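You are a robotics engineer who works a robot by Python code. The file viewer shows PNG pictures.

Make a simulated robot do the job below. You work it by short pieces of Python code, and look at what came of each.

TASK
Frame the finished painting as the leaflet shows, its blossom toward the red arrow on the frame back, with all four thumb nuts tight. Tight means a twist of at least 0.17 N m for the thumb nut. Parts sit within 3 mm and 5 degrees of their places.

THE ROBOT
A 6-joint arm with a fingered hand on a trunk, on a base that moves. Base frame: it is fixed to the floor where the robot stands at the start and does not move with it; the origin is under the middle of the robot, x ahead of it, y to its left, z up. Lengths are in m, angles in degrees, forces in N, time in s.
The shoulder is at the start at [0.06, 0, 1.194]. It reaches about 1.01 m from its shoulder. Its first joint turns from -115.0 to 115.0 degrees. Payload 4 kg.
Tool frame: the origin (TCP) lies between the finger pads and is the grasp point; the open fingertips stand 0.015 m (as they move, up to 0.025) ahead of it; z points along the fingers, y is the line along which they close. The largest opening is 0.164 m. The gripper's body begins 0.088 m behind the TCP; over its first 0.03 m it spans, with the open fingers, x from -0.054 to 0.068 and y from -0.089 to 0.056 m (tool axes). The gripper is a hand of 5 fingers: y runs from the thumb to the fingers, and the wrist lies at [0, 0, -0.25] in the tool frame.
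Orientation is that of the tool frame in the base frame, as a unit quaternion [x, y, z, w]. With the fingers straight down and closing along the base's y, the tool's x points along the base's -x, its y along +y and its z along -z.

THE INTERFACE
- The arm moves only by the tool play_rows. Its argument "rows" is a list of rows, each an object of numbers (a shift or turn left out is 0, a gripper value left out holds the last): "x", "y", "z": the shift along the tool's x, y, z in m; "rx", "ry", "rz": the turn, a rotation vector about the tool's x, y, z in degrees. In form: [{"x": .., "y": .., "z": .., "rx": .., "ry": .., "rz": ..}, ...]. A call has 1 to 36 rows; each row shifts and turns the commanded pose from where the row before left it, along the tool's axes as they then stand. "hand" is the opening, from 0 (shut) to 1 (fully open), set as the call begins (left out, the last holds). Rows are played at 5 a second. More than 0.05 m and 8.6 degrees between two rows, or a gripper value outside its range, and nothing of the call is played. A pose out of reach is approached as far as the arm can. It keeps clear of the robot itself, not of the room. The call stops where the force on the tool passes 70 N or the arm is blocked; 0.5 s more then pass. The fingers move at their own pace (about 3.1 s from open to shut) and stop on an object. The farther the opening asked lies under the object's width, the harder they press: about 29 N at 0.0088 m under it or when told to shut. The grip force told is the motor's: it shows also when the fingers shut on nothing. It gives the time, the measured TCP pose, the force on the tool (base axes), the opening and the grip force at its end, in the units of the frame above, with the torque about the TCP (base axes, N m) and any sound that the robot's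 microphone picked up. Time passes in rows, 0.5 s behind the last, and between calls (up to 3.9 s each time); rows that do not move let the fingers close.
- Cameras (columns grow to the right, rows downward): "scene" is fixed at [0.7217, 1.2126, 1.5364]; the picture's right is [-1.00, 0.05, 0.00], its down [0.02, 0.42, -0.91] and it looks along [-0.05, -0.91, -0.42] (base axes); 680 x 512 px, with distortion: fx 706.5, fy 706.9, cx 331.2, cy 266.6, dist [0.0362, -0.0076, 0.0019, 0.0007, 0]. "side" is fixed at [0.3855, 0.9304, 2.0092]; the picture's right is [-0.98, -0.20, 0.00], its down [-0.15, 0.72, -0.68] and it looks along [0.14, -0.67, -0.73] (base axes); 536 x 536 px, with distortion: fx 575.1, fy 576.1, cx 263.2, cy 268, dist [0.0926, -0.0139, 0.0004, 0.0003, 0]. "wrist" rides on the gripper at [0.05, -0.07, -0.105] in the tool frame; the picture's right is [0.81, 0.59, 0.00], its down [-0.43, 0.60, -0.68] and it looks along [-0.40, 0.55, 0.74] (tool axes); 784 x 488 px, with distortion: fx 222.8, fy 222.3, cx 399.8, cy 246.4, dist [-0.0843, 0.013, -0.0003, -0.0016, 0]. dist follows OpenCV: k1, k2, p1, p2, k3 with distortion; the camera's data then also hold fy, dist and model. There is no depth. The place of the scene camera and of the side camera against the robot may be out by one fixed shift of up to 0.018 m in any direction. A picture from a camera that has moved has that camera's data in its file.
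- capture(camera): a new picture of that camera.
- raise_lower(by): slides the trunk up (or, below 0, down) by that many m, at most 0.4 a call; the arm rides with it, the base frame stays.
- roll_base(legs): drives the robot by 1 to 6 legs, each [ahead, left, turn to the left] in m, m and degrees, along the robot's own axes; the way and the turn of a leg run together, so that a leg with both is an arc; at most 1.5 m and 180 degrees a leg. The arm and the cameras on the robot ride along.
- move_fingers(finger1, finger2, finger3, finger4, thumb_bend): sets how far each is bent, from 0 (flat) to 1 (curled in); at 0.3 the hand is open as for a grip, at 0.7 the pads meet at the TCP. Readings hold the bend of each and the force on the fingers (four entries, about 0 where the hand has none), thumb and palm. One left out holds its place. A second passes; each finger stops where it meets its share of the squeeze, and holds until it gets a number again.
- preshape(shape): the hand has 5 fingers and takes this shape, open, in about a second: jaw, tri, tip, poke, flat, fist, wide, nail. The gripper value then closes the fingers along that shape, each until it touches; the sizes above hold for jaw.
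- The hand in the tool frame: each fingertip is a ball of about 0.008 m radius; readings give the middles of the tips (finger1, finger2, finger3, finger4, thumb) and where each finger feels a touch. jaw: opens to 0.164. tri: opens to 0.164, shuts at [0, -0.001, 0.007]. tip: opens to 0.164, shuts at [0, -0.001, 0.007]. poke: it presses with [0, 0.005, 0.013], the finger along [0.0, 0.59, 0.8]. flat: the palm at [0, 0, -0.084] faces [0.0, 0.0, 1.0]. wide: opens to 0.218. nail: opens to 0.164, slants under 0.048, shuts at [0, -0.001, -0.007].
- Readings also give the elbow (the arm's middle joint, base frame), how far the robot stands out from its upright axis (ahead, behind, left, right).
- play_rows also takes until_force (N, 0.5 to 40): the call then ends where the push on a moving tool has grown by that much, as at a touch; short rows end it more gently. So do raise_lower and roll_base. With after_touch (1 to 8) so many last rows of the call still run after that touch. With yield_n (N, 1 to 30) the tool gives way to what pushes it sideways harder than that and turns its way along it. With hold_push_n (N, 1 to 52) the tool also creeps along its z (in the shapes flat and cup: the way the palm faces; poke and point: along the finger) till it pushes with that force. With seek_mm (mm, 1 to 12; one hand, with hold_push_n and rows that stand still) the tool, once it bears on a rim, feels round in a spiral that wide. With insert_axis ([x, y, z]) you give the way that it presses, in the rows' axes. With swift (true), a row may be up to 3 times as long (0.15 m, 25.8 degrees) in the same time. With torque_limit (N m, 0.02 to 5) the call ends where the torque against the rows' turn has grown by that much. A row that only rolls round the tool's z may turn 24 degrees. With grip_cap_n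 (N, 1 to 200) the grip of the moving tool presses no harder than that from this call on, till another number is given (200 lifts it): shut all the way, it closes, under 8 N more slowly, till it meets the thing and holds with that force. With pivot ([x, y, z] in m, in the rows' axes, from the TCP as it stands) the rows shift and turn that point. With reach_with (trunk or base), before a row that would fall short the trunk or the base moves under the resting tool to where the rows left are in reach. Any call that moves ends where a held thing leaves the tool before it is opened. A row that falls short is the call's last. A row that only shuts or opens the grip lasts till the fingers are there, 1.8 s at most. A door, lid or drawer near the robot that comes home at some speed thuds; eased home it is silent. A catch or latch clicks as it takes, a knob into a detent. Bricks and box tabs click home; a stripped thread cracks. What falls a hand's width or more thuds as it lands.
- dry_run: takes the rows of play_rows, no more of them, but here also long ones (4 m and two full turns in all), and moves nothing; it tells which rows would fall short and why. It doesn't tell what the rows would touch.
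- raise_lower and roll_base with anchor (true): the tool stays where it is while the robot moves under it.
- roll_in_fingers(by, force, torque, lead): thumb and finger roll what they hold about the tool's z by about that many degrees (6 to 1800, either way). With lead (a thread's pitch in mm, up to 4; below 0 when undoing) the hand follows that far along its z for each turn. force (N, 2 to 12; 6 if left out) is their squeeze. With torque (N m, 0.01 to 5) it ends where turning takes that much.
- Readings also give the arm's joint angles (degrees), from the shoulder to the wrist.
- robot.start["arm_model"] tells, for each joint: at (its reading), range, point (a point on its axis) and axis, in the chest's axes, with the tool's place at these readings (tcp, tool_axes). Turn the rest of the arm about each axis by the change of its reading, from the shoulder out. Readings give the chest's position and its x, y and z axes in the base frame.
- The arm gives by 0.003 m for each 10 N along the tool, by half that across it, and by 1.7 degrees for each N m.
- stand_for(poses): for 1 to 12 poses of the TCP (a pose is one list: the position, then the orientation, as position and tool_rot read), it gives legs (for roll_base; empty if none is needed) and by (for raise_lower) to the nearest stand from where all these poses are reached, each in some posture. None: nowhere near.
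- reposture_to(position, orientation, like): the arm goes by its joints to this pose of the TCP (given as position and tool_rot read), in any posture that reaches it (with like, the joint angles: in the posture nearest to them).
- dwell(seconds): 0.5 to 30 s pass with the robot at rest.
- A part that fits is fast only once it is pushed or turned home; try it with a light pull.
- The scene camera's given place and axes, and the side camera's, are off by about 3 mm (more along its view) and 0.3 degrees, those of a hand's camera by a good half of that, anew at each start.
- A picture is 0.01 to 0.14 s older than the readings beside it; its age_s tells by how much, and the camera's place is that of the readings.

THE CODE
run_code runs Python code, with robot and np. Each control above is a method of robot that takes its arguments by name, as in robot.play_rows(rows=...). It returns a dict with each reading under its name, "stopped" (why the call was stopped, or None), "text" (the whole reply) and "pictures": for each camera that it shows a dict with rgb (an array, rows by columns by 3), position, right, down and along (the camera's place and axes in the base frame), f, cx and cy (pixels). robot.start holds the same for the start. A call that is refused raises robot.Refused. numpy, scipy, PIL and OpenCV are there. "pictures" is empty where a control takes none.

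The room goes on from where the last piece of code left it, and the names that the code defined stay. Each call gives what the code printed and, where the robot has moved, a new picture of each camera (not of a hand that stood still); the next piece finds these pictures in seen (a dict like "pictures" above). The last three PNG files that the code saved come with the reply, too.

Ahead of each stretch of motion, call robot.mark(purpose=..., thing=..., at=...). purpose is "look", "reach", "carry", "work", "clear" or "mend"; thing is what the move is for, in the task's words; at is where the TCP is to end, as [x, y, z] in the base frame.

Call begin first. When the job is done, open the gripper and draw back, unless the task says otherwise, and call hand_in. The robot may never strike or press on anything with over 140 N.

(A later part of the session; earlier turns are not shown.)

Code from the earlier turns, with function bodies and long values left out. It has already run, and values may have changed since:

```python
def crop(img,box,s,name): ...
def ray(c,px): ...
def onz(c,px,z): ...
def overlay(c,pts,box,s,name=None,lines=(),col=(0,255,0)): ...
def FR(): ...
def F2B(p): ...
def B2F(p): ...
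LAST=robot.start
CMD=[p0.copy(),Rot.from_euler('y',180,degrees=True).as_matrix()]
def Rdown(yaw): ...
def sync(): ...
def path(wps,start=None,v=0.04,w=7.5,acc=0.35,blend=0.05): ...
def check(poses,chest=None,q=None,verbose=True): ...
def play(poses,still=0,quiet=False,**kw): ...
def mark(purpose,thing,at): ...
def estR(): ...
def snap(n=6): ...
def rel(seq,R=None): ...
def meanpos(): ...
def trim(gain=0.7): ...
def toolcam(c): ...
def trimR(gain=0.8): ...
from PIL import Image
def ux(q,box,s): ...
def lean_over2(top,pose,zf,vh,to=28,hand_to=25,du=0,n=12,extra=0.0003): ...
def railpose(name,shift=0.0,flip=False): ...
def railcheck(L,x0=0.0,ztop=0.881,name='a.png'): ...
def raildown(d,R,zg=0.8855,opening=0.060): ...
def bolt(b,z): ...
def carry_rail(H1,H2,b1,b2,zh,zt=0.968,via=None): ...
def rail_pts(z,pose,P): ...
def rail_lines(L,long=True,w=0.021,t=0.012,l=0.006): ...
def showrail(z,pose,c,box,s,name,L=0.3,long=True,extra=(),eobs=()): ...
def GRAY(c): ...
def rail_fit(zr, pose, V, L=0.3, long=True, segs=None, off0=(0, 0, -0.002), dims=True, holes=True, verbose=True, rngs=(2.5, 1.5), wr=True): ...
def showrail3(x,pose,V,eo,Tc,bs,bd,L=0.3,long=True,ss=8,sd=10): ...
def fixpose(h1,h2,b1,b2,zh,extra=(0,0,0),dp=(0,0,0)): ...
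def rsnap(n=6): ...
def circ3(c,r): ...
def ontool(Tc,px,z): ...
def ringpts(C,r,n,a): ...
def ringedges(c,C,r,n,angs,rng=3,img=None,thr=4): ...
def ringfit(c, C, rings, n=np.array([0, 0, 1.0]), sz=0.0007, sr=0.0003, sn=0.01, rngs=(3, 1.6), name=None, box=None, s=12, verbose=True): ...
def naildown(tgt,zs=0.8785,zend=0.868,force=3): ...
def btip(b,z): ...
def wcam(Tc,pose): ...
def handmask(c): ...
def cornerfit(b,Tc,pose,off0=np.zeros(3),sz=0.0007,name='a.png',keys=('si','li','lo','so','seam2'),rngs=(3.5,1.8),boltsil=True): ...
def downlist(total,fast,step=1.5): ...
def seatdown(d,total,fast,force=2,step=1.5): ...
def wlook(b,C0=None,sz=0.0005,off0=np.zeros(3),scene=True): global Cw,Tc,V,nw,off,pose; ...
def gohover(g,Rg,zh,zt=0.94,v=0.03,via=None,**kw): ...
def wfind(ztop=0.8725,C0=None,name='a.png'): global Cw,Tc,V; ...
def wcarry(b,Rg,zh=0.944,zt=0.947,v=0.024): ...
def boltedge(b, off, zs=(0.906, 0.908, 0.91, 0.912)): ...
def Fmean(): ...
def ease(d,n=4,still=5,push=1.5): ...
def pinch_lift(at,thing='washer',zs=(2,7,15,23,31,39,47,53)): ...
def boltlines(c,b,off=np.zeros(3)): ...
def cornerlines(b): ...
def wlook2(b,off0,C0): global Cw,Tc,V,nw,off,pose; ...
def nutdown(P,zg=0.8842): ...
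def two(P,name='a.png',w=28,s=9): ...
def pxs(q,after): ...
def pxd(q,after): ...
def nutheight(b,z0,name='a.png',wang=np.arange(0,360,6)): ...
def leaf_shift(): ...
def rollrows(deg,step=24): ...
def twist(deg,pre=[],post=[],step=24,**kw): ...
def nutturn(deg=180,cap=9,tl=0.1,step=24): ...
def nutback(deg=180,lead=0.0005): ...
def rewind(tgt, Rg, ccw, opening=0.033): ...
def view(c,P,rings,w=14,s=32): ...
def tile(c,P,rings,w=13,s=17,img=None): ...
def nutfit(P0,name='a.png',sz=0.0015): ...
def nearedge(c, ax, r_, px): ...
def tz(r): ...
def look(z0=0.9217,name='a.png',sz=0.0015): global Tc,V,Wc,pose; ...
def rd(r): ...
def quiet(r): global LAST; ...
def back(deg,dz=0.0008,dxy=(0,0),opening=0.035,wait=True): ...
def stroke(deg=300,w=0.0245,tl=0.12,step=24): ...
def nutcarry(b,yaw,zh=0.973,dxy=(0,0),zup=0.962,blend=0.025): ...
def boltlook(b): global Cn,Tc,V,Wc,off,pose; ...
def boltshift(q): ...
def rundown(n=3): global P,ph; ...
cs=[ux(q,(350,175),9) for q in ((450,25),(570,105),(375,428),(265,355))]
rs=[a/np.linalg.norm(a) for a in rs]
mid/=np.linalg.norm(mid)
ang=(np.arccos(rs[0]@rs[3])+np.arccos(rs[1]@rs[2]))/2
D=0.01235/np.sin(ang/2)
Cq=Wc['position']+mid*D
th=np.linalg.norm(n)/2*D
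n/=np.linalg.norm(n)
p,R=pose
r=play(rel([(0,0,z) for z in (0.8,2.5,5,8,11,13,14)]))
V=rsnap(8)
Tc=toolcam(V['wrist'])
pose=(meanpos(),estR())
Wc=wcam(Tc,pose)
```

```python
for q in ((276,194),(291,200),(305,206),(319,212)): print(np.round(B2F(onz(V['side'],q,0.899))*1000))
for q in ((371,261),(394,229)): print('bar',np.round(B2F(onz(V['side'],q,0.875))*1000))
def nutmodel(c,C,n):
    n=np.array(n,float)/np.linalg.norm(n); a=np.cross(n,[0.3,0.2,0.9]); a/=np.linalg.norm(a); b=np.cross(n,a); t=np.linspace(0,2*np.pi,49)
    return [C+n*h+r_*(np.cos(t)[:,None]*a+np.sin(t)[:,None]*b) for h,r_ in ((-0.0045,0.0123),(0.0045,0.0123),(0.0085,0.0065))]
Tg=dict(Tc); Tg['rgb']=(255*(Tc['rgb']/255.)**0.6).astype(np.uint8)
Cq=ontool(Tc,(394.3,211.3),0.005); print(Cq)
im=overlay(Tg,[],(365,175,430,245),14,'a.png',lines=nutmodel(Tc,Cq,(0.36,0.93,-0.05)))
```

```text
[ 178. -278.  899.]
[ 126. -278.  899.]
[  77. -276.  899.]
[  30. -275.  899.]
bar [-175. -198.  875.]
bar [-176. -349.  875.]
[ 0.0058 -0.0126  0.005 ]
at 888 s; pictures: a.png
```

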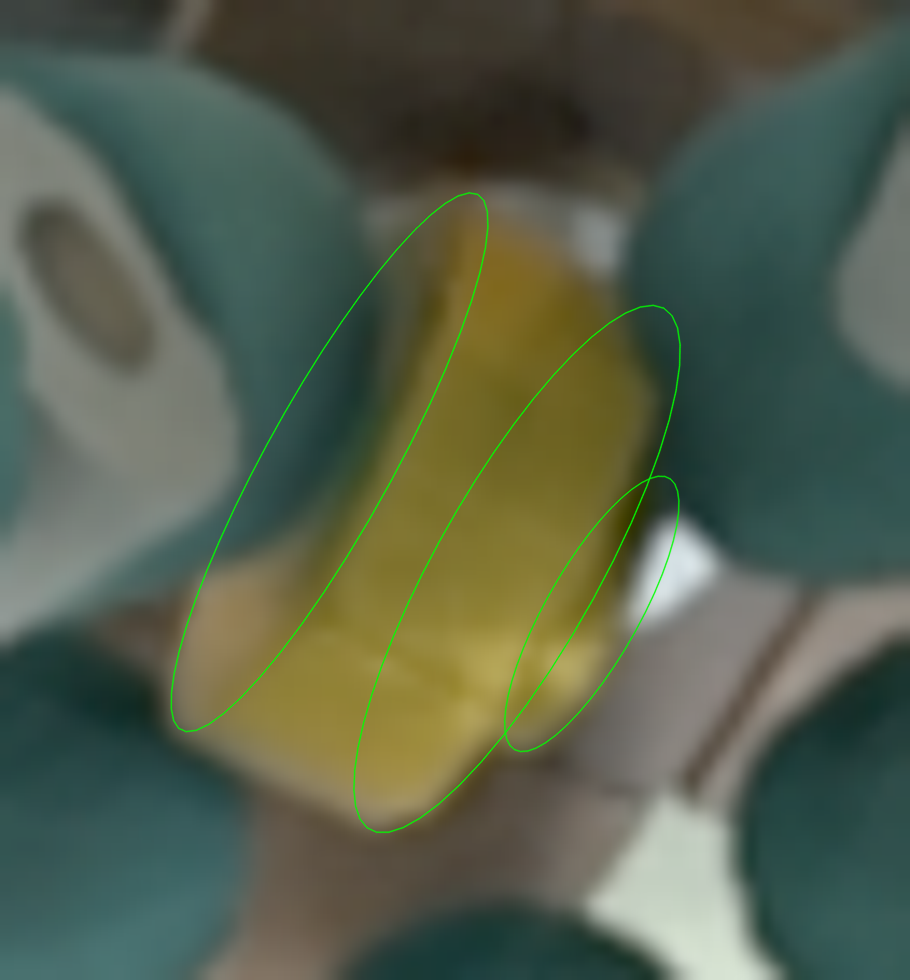

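```python
CMD[0]=meanpos(); CMD[1]=estR()
g=F2B([-0.045,-0.228,0.8858]); mark('mend','thumb nut',g)
a1=F2B([0.000,-0.205,0.940]); a2=g.copy(); a2[2]=0.897
ps=path([(a1,Rdown(152)),(a2,Rdown(152))],v=0.016,acc=0.18,blend=0.03); Q,E=check(ps); assert E.max()<0.05
r=play(ps); rd(r); trim(); trimR()
if not r['stopped'] and r['finger forces'][0]>0.3:
    dz=(meanpos()[2]-0.8858)*1000
    r=play(rel([(0,0,-dz*f) for f in (0.2,0.42,0.62,0.78,0.9,1.0)]),until_force=2.5); rd(r)
V=rsnap(8); Tc=toolcam(V['wrist']); pose=(meanpos(),estR()); Wc=wcam(Tc,pose)
two(pose[0],w=22,s=12,name='b.png')
crop((255*(Wc['rgb']/255.)**0.6).astype(np.uint8),(355,165,455,265),10,'a.png')
```

```text
ik: maxerr 0.000 min [  22.   49.    0.   74.    0.   18. -167.] max [  36.   63.    0.  111.    0.   43. -154.] step [1. 1. 0. 3. 0. 2. 1.] n 20
t 892.8 stop None | F-frame [ -45.5 -230.2  899. ] yaw 151.88 z [-0.0013  0.0015 -1.    ] | err [-0.5 -2.2  2. ] [ 0.09  0.08 -0.12] 
   f [-0.  -0.4 -0.1] tq [ 0.026 -0.012  0.01 ] w 0.0291 g 2.1 ff [0.8, 0.0, 0.1, 0.0, 0.8, 0.0] q [35.6, 51.6, 0.0, 110.4, 0.1, 18.2, -167.2]
   > touch: [[0.0144, -0.0081, 0.0057], -, -, -, [0.0044, -0.0173, 0.0062]]
   > joints allow a turn about the tool's z of: [340.0, 0.0]
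892.8 w 0.0291 g 2.1 ff [0.8, 0.0, 0.1, 0.0, 0.8] r [20.6 17.6 20.5 19.5 23. ] z 5.8 F [-0.  -0.4 -0.1] mean None tz 0.01 TCP [ -45.5 -230.2  899. ] yaw 151.9
t 894.8 stop stopped in row 6: the force on the tool changed by as much as was asked; the commanded pose now lies on the row's line, as far along as the tool got | F-frame [ -45.2 -229.6  886.9] yaw 151.88 z [-0.0028  0.0002 -1.    ] | err [ 0.4 -0.1  1.8] [-0.06  0.02 -0.03] 
   f [0.7 0.1 1.5] tq [-0.017 -0.039 -0.01 ] w 0.0271 g 1.4 ff [1.3, 0.0, 0.0, 0.0, 1.5, 0.1] q [35.6, 53.5, 0.0, 109.4, 0.0, 17.2, -167.1]
   > touch: [[0.0141, -0.008, 0.0056], -, -, -, [0.0034, -0.016, 0.0081]]
   > joints allow a turn about the tool's z of: [340.0, 0.0]
   > stopped in row 6: the force on the tool changed by as much as was asked; the commanded pose now lies on the row's line, as far along as the tool got
894.8 w 0.0271 g 1.4 ff [1.3, 0.0, 0.0, 0.0, 1.5] r [20.7 17.6 19.  19.3 21. ] z 5.9 F [0.7 0.1 1.5] mean None tz -0.01 TCP [ -45.2 -229.6  886.9] yaw 151.9
at 895 s; pictures: scene, wrist, side, b.png, a.png
```

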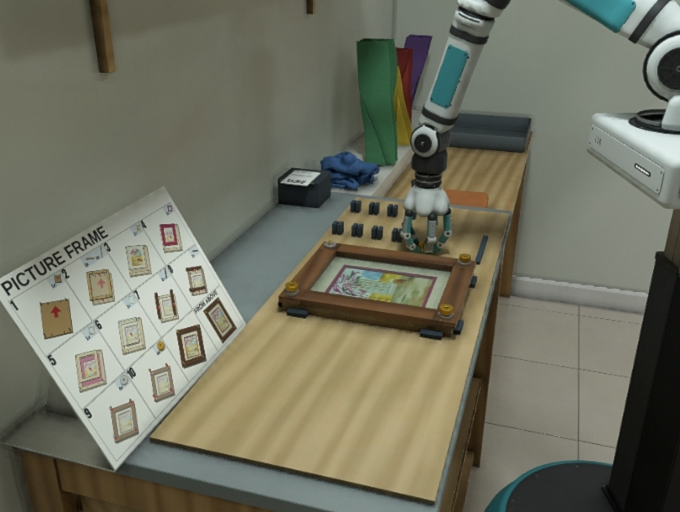

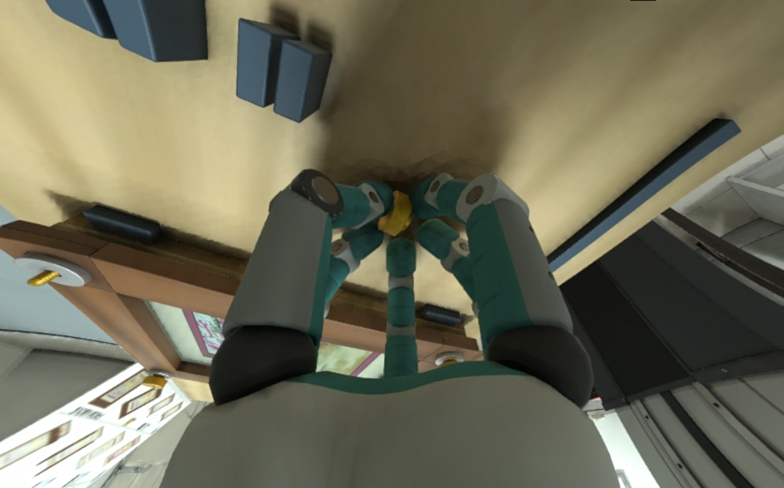

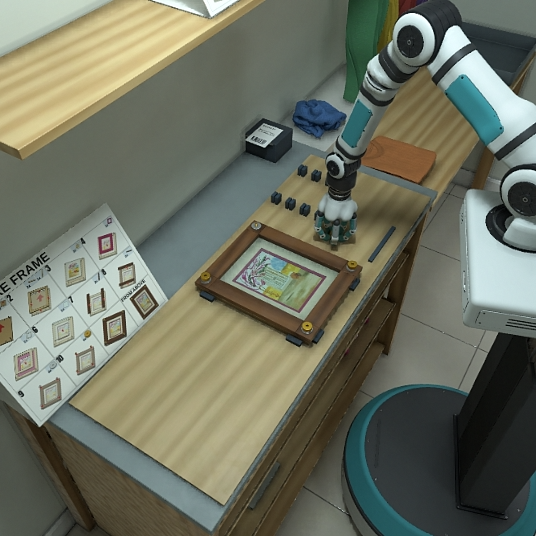

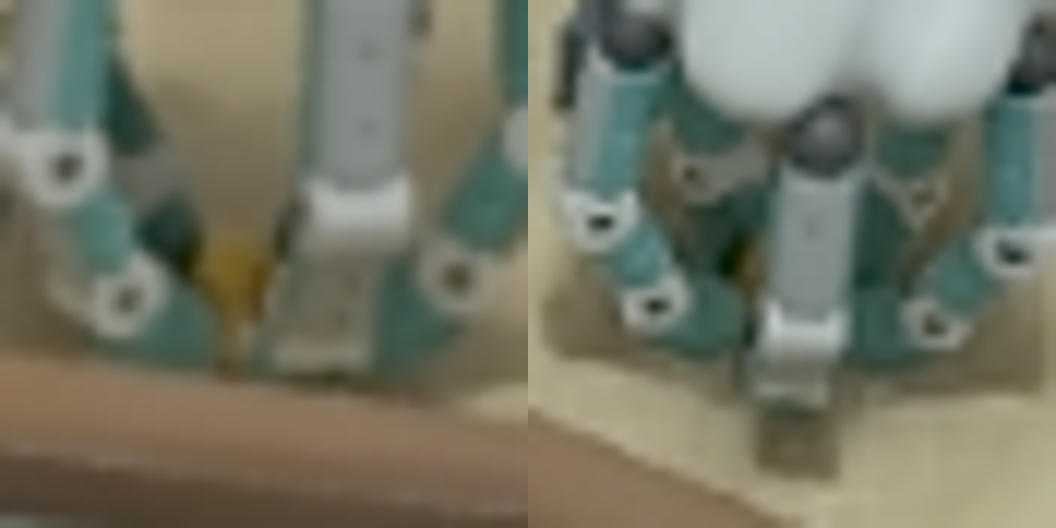

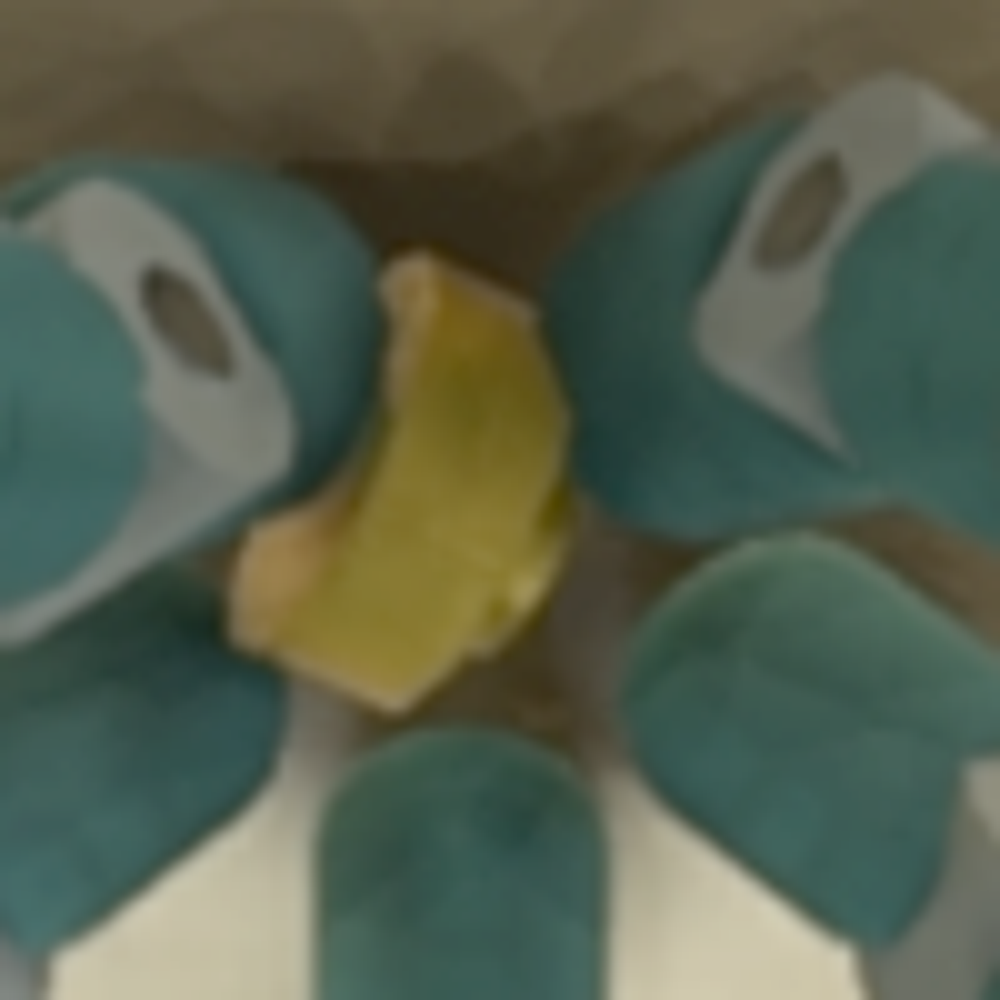

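```python
V=rsnap()
Image.fromarray((255*(V['wrist']['rgb']/255.)**0.7).astype(np.uint8)).resize((1568,976),Image.BICUBIC).save('a.png')
two(meanpos(),'b.png',w=34,s=8)
print(LAST['text'])
```

```text
clock: 894.8
position: [0.4266, -0.2837, 0.8869]
tool_rot: [-0.351, 0.936, 0.001, -0.001]
ft_force: [0.7, -0.2, 1.5]
ft_torque: [-0.03, -0.03, -0.01]
width: 0.0271
gripper_force: 1.4
shape: jaw
bend: [0.64, 0.65, 0.65, 0.65, 0.63]
finger forces: [1.3, 0.0, 0.0, 0.0, 1.5, 0.1]
fingertips: [[0.0202, -0.0043, 0.0059], [0.011, 0.0137, 0.0053], [-0.0112, 0.0153, 0.0069], [-0.0182, -0.0065, 0.0054], [0.0003, -0.021, 0.0062]]
touch: [[0.0141, -0.008, 0.0056], -, -, -, [0.0034, -0.016, 0.0081]]
joint angles: [35.6, 53.5, 0.0, 109.4, 0.0, 17.2, -167.1]
elbow: [0.2989, -0.1924, 1.5114]
joints allow a turn about the tool's z of: [340.0, 0.0]
trunk travel left (down, up): [-0.862, 0.128]
robot x, y, heading: [-0.0097, -0.0089, -0.7]
stands out: [0.5, 0.308, 0.308, 0.387]
chest position: [-0.0076, -0.012, 1.3341]
chest axes: [[1.0, -0.0068, -0.0014], [0.0068, 1.0, 0.0004], [0.0014, -0.0004, 1.0]]
stopped in row 6: the force on the tool changed by as much as was asked; the commanded pose now lies on the row's line, as far along as the tool got
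at 895 s; pictures: a.png, b.png
```

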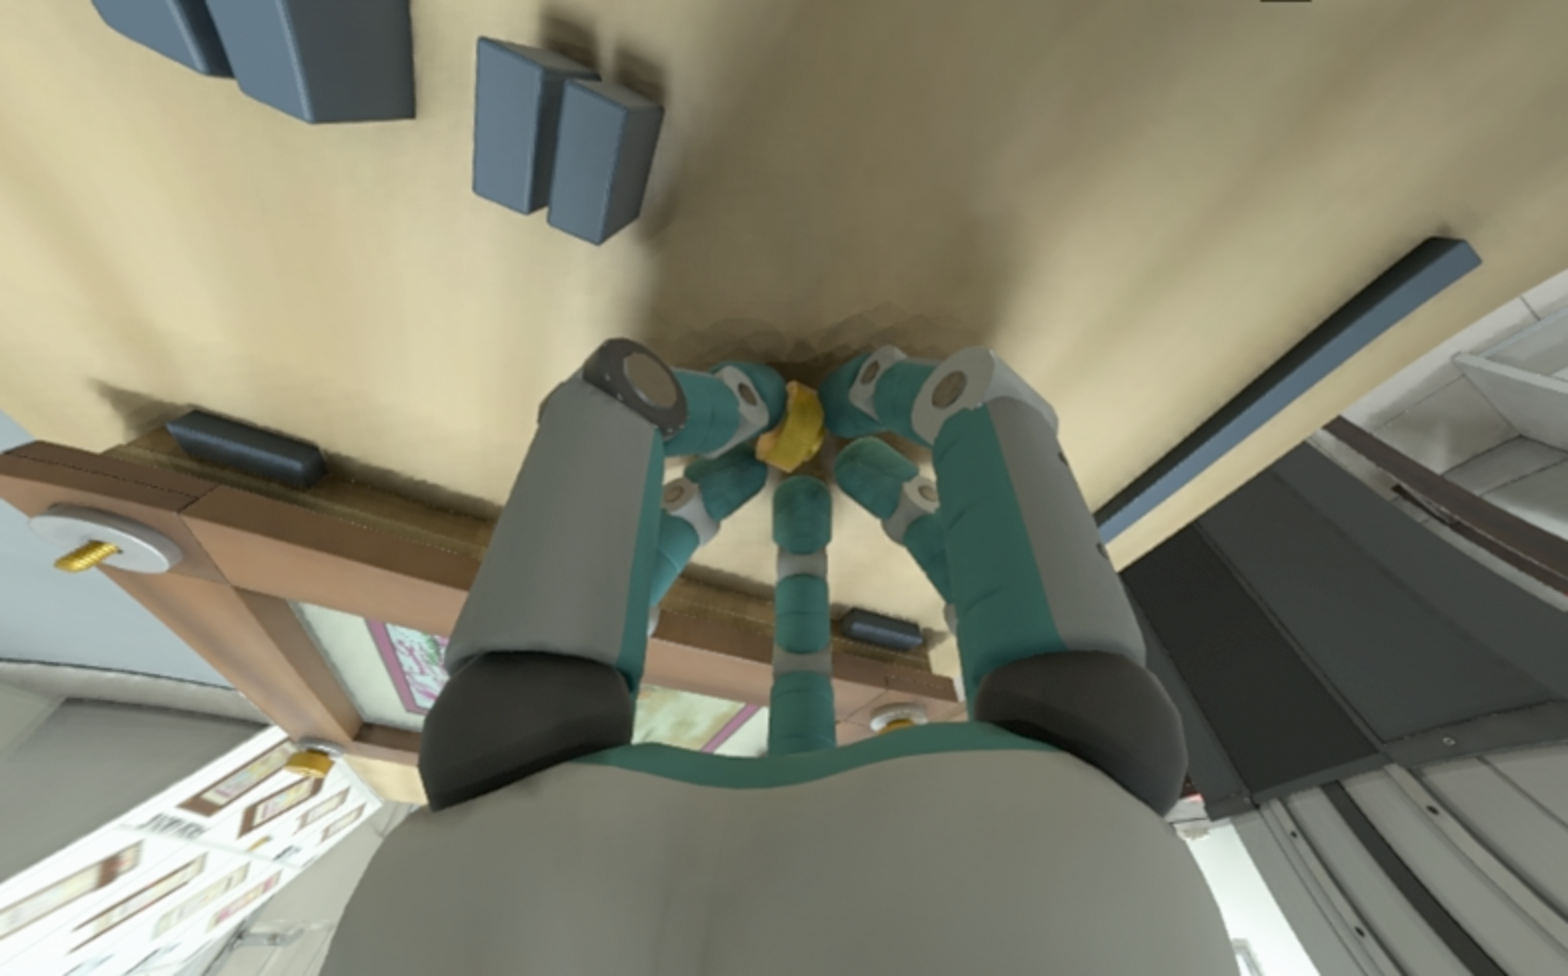

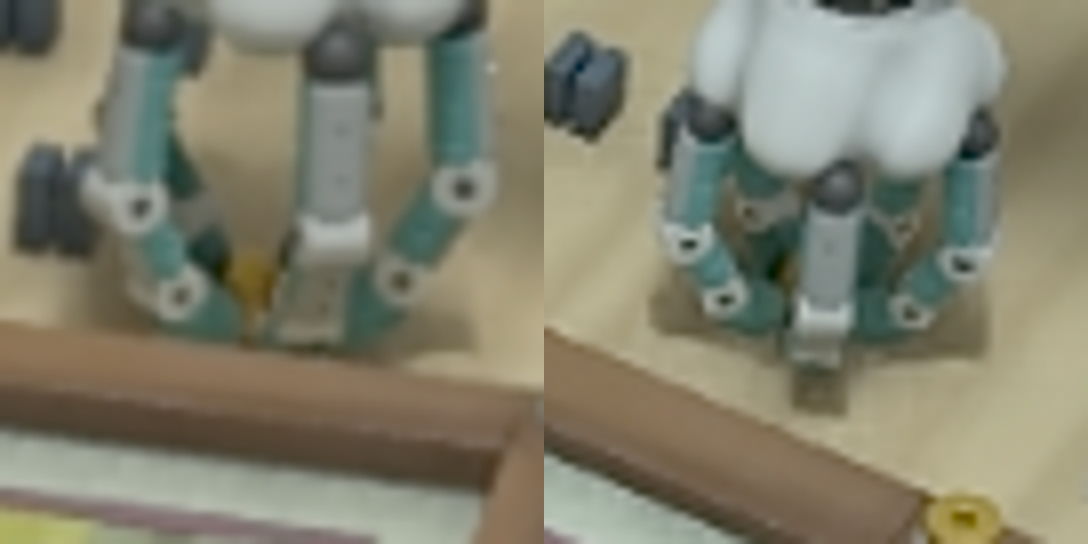

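```python
V=snap(12); Tc=toolcam(V['wrist'])
g=dict(Tc); g['rgb']=(255*(Tc['rgb']/255.)**0.6).astype(np.uint8)
box=(365,178,435,248)
a=np.array(Image.fromarray(g['rgb']).crop(box).resize((700,700),Image.LANCZOS))
b=overlay(g,[],box,10,None,lines=nutmodel(Tc,np.array([0.0053,-0.012,0.0045]),[0.40,0.91,0]))
Image.fromarray(np.hstack([a,b])).save('a.png')
```

```text
at 895 s; pictures: a.png
```

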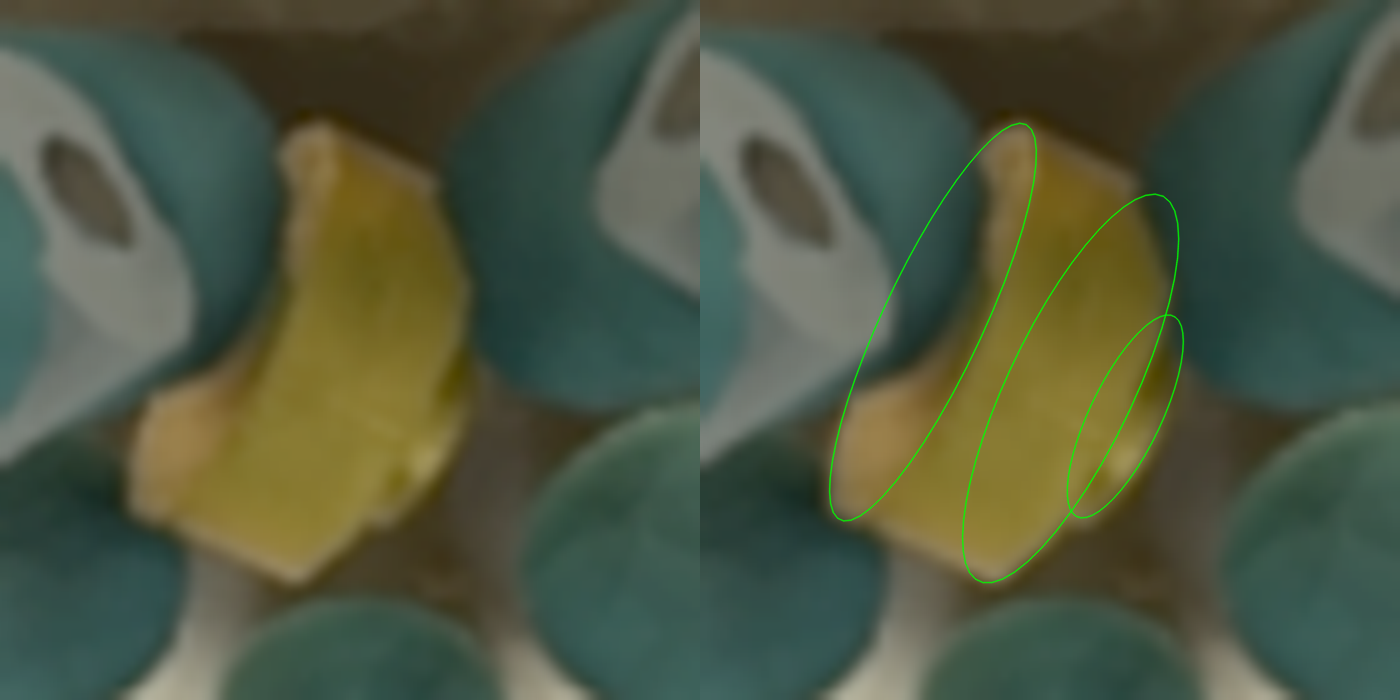

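```python
CMD[0]=meanpos(); CMD[1]=estR()
tgt=CMD[0].copy(); tgt[2]=0.898
mark('mend','thumb nut',tgt)
r=play(rel([(0,0,0),(0,0,0),(0,0,2.5),(0,0,7),(0,0,11)]),still=1,hand=0.048/0.164,grip_cap_n=200)
V=snap(12); Tc=toolcam(V['wrist']); pose=(meanpos(),estR()); Wc=wcam(Tc,pose)
print(LAST['fingertips'])
g=dict(Tc); g['rgb']=(255*(Tc['rgb']/255.)**0.6).astype(np.uint8)
box=(350,160,450,260)
a=np.array(Image.fromarray(g['rgb']).crop(box).resize((700,700),Image.LANCZOS))
b=overlay(g,[],box,7,None,lines=nutmodel(Tc,np.array([0.0053,-0.012,pose[0][2]-0.8816]),[0.40,0.91,0]))
Image.fromarray(np.hstack([a,b])).save('a.png')
```

```text
t 897.2 stop None | F-frame [ -45.  -229.4  897.3] yaw 151.88 z [-0.0028  0.0002 -1.    ] | err [ 0.5  0.5 -0.8] [-0.01 -0.01 -0.  ] 
   f [1.2 0.2 0.6] tq [ 0.03   0.033 -0.05 ] w 0.0486 g 0.1 ff [0.1, 0.0, 0.0, 0.0, 0.1, 0.1] q [35.6, 51.9, 0.0, 110.3, 0.0, 18.0, -167.1]
   > joints allow a turn about the tool's z of: [340.0, 0.0]
[[0.0313, -0.0091, 0.0053], [0.019, 0.025, 0.006], [-0.0191, 0.0261, 0.0065], [-0.0303, -0.0103, 0.0058], [0.0003, -0.0324, 0.0069]]
at 897 s; pictures: scene, wrist, side, a.png
```

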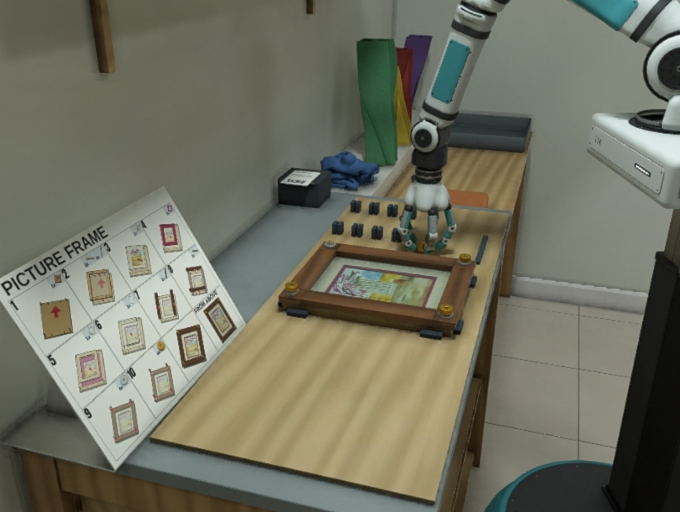

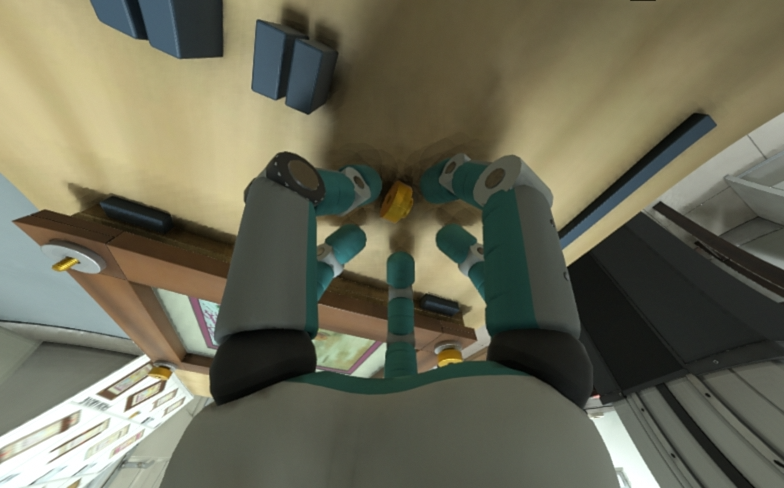

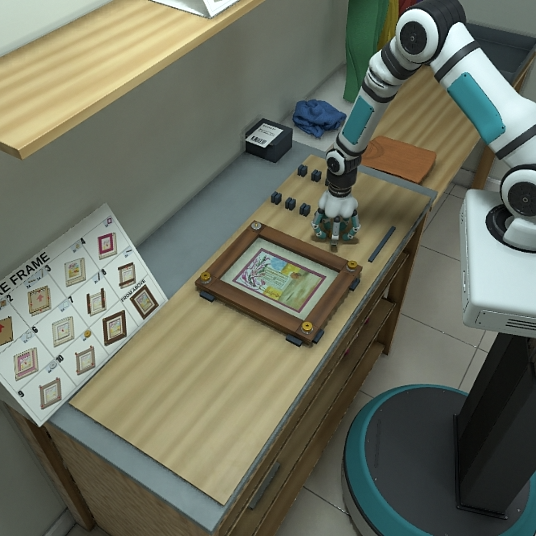

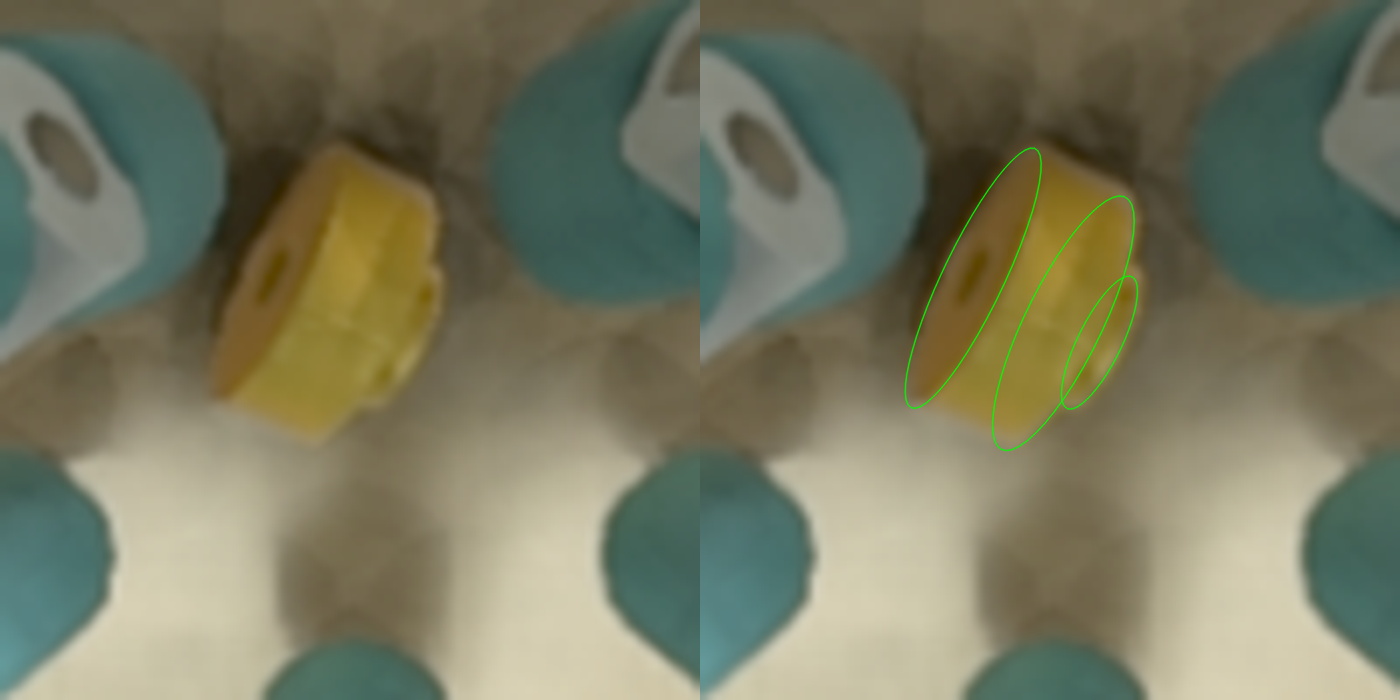

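```python
Rt=estR(); nF=(Rt@np.array([0.40,0.91,0]))@FR(); mF=(Rt@np.array([0.91,-0.40,0]))@FR(); nF[2]=0; mF[2]=0; print(nF,mF)
seq=[]
for s,mm,z in [(2,-0.5,0),(5,-1.2,0),(8,-1.5,0.3),(10.5,-1.2,0.8),(13,-0.5,1.5),(15.5,0.5,2.2),(18,1.5,2.8),(20,2.2,3.2),(21,2.5,3.4)]:
    d=nF*s+mF*mm; seq.append((d[0],d[1],z))
ps=rel(seq); mark('mend','thumb nut',ps[-1][0])
r=play(ps,still=1,until_force=4)
V=snap(12); Tc=toolcam(V['wrist']); pose=(meanpos(),estR()); Wc=wcam(Tc,pose)
crop((255*(Tc['rgb']/255.)**0.6).astype(np.uint8),(340,150,460,270),7,'a.png')
```

```text
[-0.9911  0.0761  0.    ] [-0.0761 -0.9911  0.    ]
t 899.5 stop None | F-frame [ -64.3 -231.2  899.4] yaw 151.88 z [-0.0028  0.0002 -1.    ] | err [ 2.2 -0.4 -2.1] [-0.01 -0.01 -0.  ] 
   f [-0.9 -1.  -0.3] tq [ 0.013 -0.006  0.   ] w 0.0486 g 0.1 ff [0.0, 0.0, 0.0, 0.0, 0.1, 0.0] q [36.5, 50.3, 0.0, 113.9, 0.1, 15.9, -168.0]
   > joints allow a turn about the tool's z of: [340.0, 0.0]
at 900 s; pictures: scene, wrist, side, a.png
```

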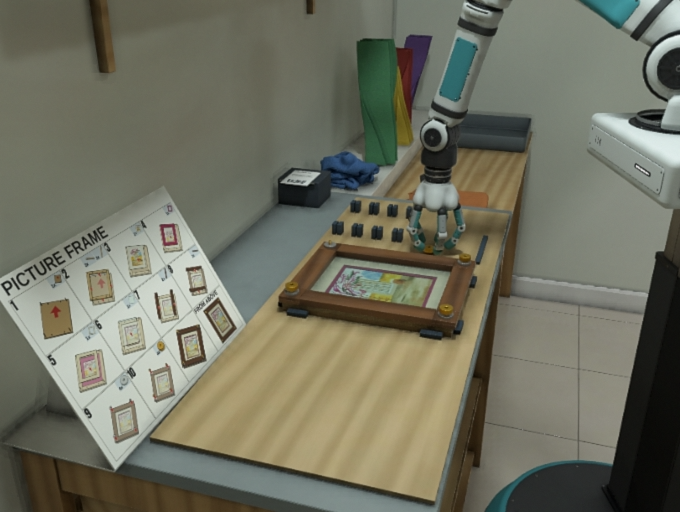

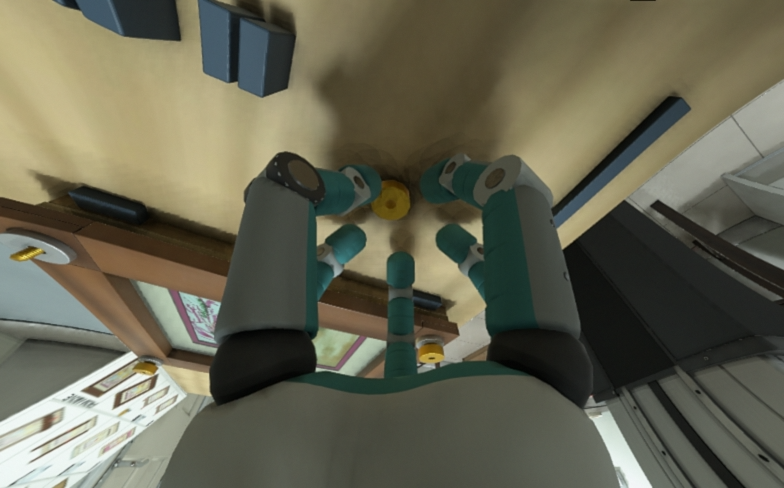

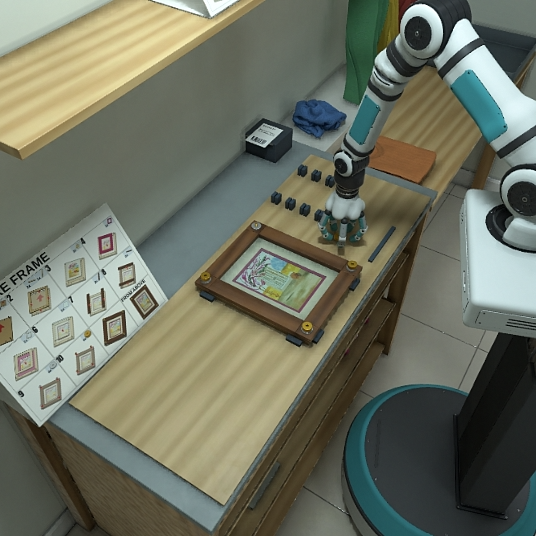

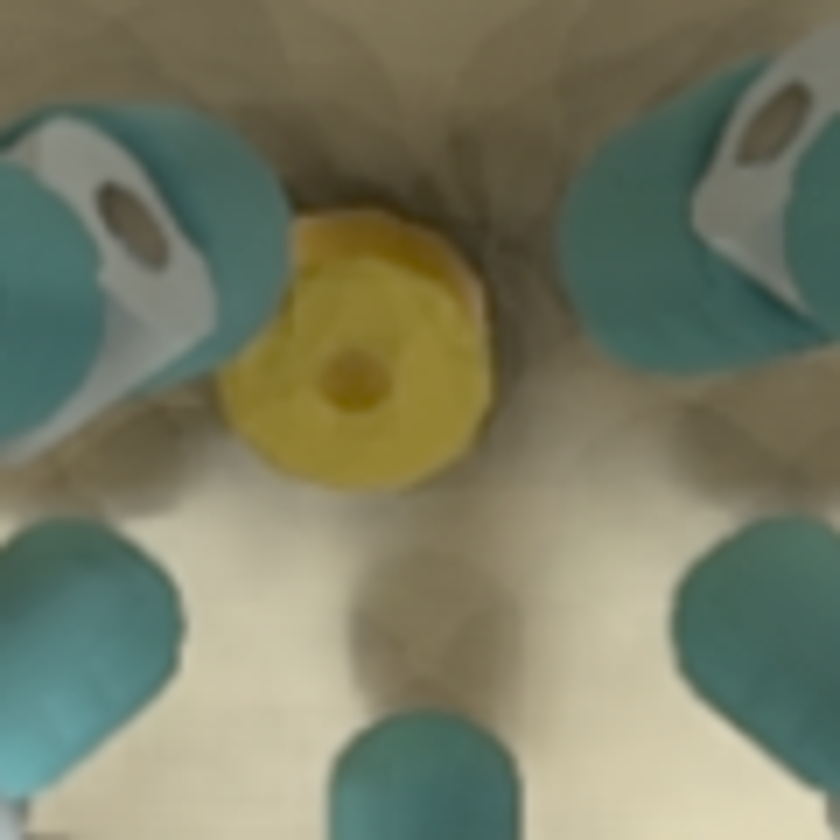

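```python
px=(340+355/7,150+380/7)
P=nutfit(onz(Wc,px,0.8815),name='a.png',sz=0.0004)
print(np.round(B2F(P)*1000,2), np.round((P-pose[0])@FR()*1000,2))
```

```text
nut top [ -55.68 -238.17  881.5 ] [12.24  3.26] TCP [ -65.06 -231.56  900.06]
[ -55.68 -238.17  881.5 ] [  9.38  -6.61 -18.56]
at 900 s; pictures: a.png
```

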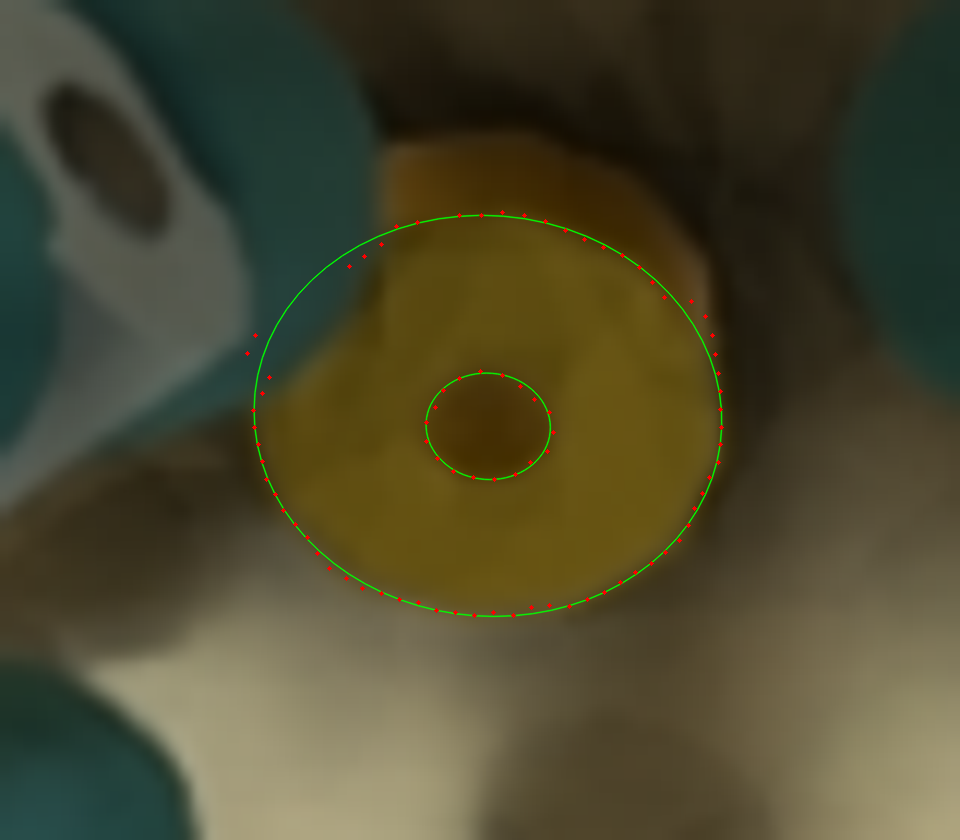

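```python
CMD[0]=meanpos(); CMD[1]=estR()
g=P-pose[1]@[0.0007,0,0]; g[2]=0.8838
mark('mend','thumb nut',g)
c=CMD[0].copy(); d=g-c; dz=-d[2]; d[2]=0
ps=[(c+d*a-np.array([0,0,dz*f]),CMD[1].copy()) for a,f in ((0.2,0.0),(0.55,0.05),(0.85,0.18),(1,0.36),(1,0.56),(1,0.74),(1,0.87),(1,0.95),(1,1.0))]
r=play(ps,until_force=2.5,hand=0.042/0.164)
print('TCP',np.round(B2F(meanpos())*1000,1))
P,ph=look(z0=0.8815,sz=0.0004)
print((P-pose[0])@pose[1]*1000)
```

```text
t 902.0 stop stopped in row 9: the force on the tool changed by as much as was asked; the commanded pose now lies on the row's line, as far along as the tool got | F-frame [ -57.  -236.6  884.4] yaw 151.88 z [-0.0028  0.0002 -1.    ] | err [-1.6  0.9  0.6] [-0.03 -0.    0.05] 
   f [-0.5 -0.8 -0.3] tq [-0.006 -0.013  0.01 ] w 0.0419 g 0.0 ff [0.0, 0.0, 0.0, 0.0, 0.0, 0.0] q [36.8, 53.1, 0.0, 111.0, 0.1, 16.0, -168.3]
   > joints allow a turn about the tool's z of: [340.0, 0.0]
   > stopped in row 9: the force on the tool changed by as much as was asked; the commanded pose now lies on the row's line, as far along as the tool got
TCP [ -57.  -236.8  885.3]
nut top [ -56.31 -238.55  881.45] [12.21  3.22] TCP [ -57.03 -236.8   885.31]
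corner phase 19.1 amp 0.11 n 129 res 0.12
[ 1.2017 -1.4695  3.8555]
at 902 s; pictures: scene, wrist, side, a.png
```

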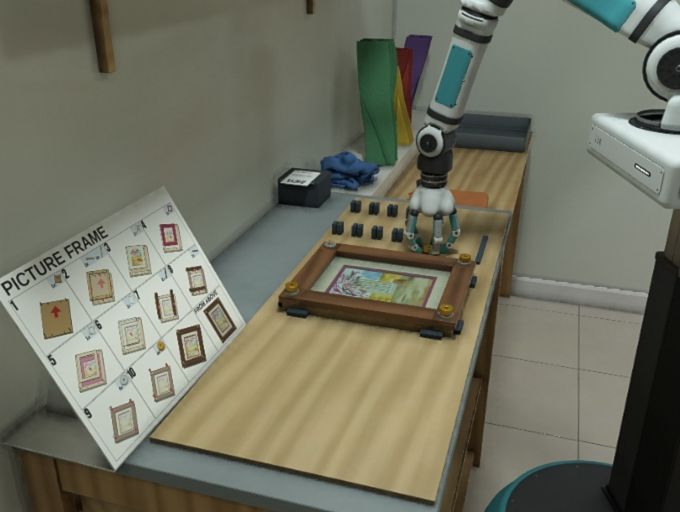

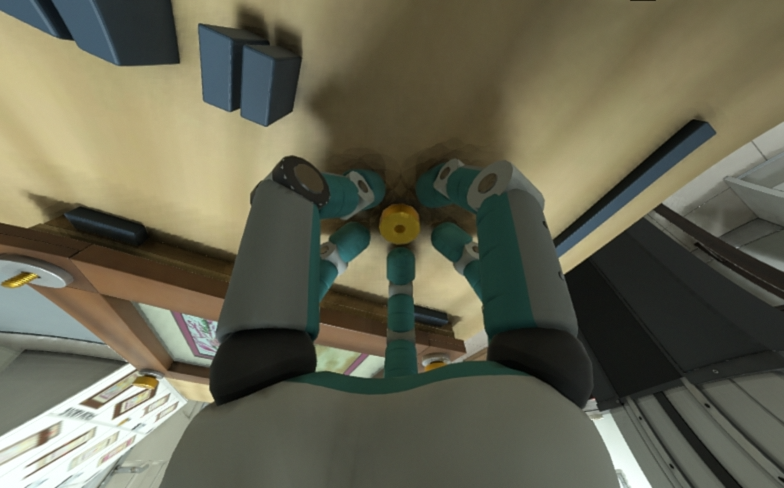

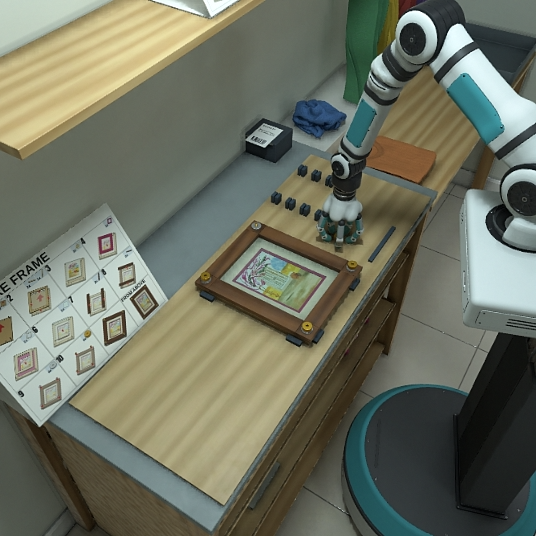

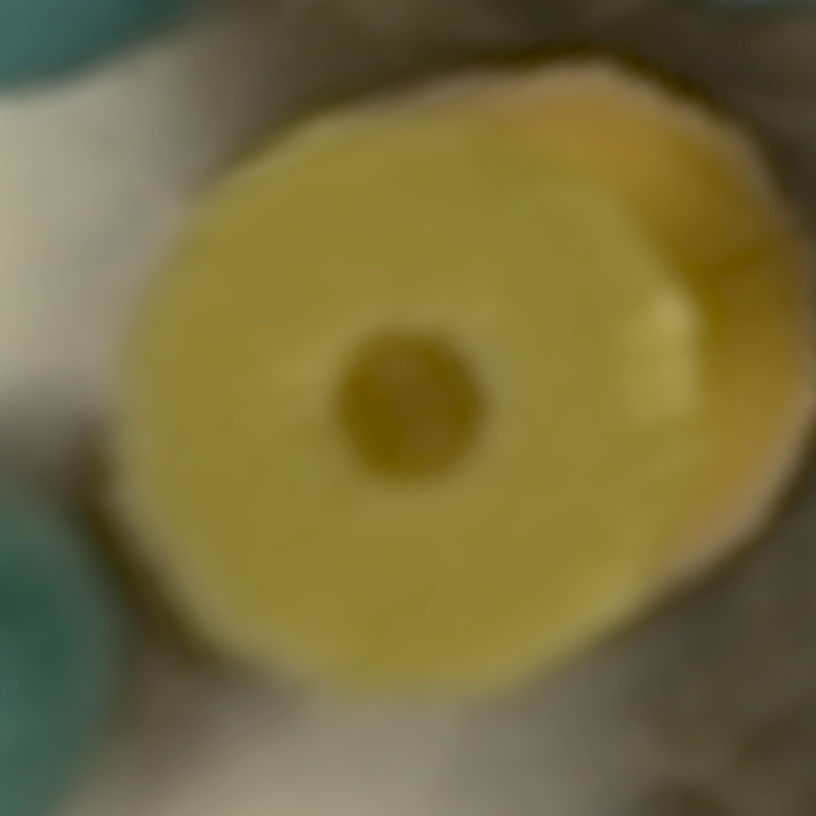

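```python
r=quiet(robot.play_rows(rows=[{'x':0.0004,'y':-0.0013,'z':0.0006},{},{}],hand=0.0224/0.164,grip_cap_n=200))
print(r['fingertips']); print(r['touch'] if 'touch' in r else '')
V=snap(12); Tc=toolcam(V['wrist']); pose=(meanpos(),estR())
Cn,nn,rn=ringfit(Tc,ontool(Tc,(400,232),0.003),[(0.0032,0,np.arange(0,360,15))],n=np.array([0,0,1.]),sr=0.0001,sz=0.0003,sn=0.003)
crop((255*(Tc['rgb']/255.)**0.6).astype(np.uint8),(360,190,440,270),10,'a.png')
```

```text
903.0 w 0.0269 g 16.8 ff [9.2, 9.6, 9.9, 9.5, 9.8] r [16.9 17.1 16.8 17.1 17.8] z 4.7 F [ 0.2 -0.7 -0.2] mean [-0.1  0.3  1.5] tz -0.01 TCP [ -56.1 -237.2  884.1] yaw 151.9
[[0.0156, -0.0064, 0.005], [0.0102, 0.0137, 0.0045], [-0.0096, 0.0138, 0.0054], [-0.0161, -0.0059, 0.0041], [0.0002, -0.0178, 0.0045]]
[[0.0109, -0.0038, 0.0033], [0.007, 0.009, 0.0041], [-0.0078, 0.0084, 0.0045], [-0.0108, -0.0034, 0.0042], [-0.0006, -0.0129, 0.0054]]
centre [ 0.59 -0.11  2.99] tilt [0. 0.] radii [3.27] med res px 0.05 n [24]
at 903 s; pictures: scene, wrist, side, a.png
```

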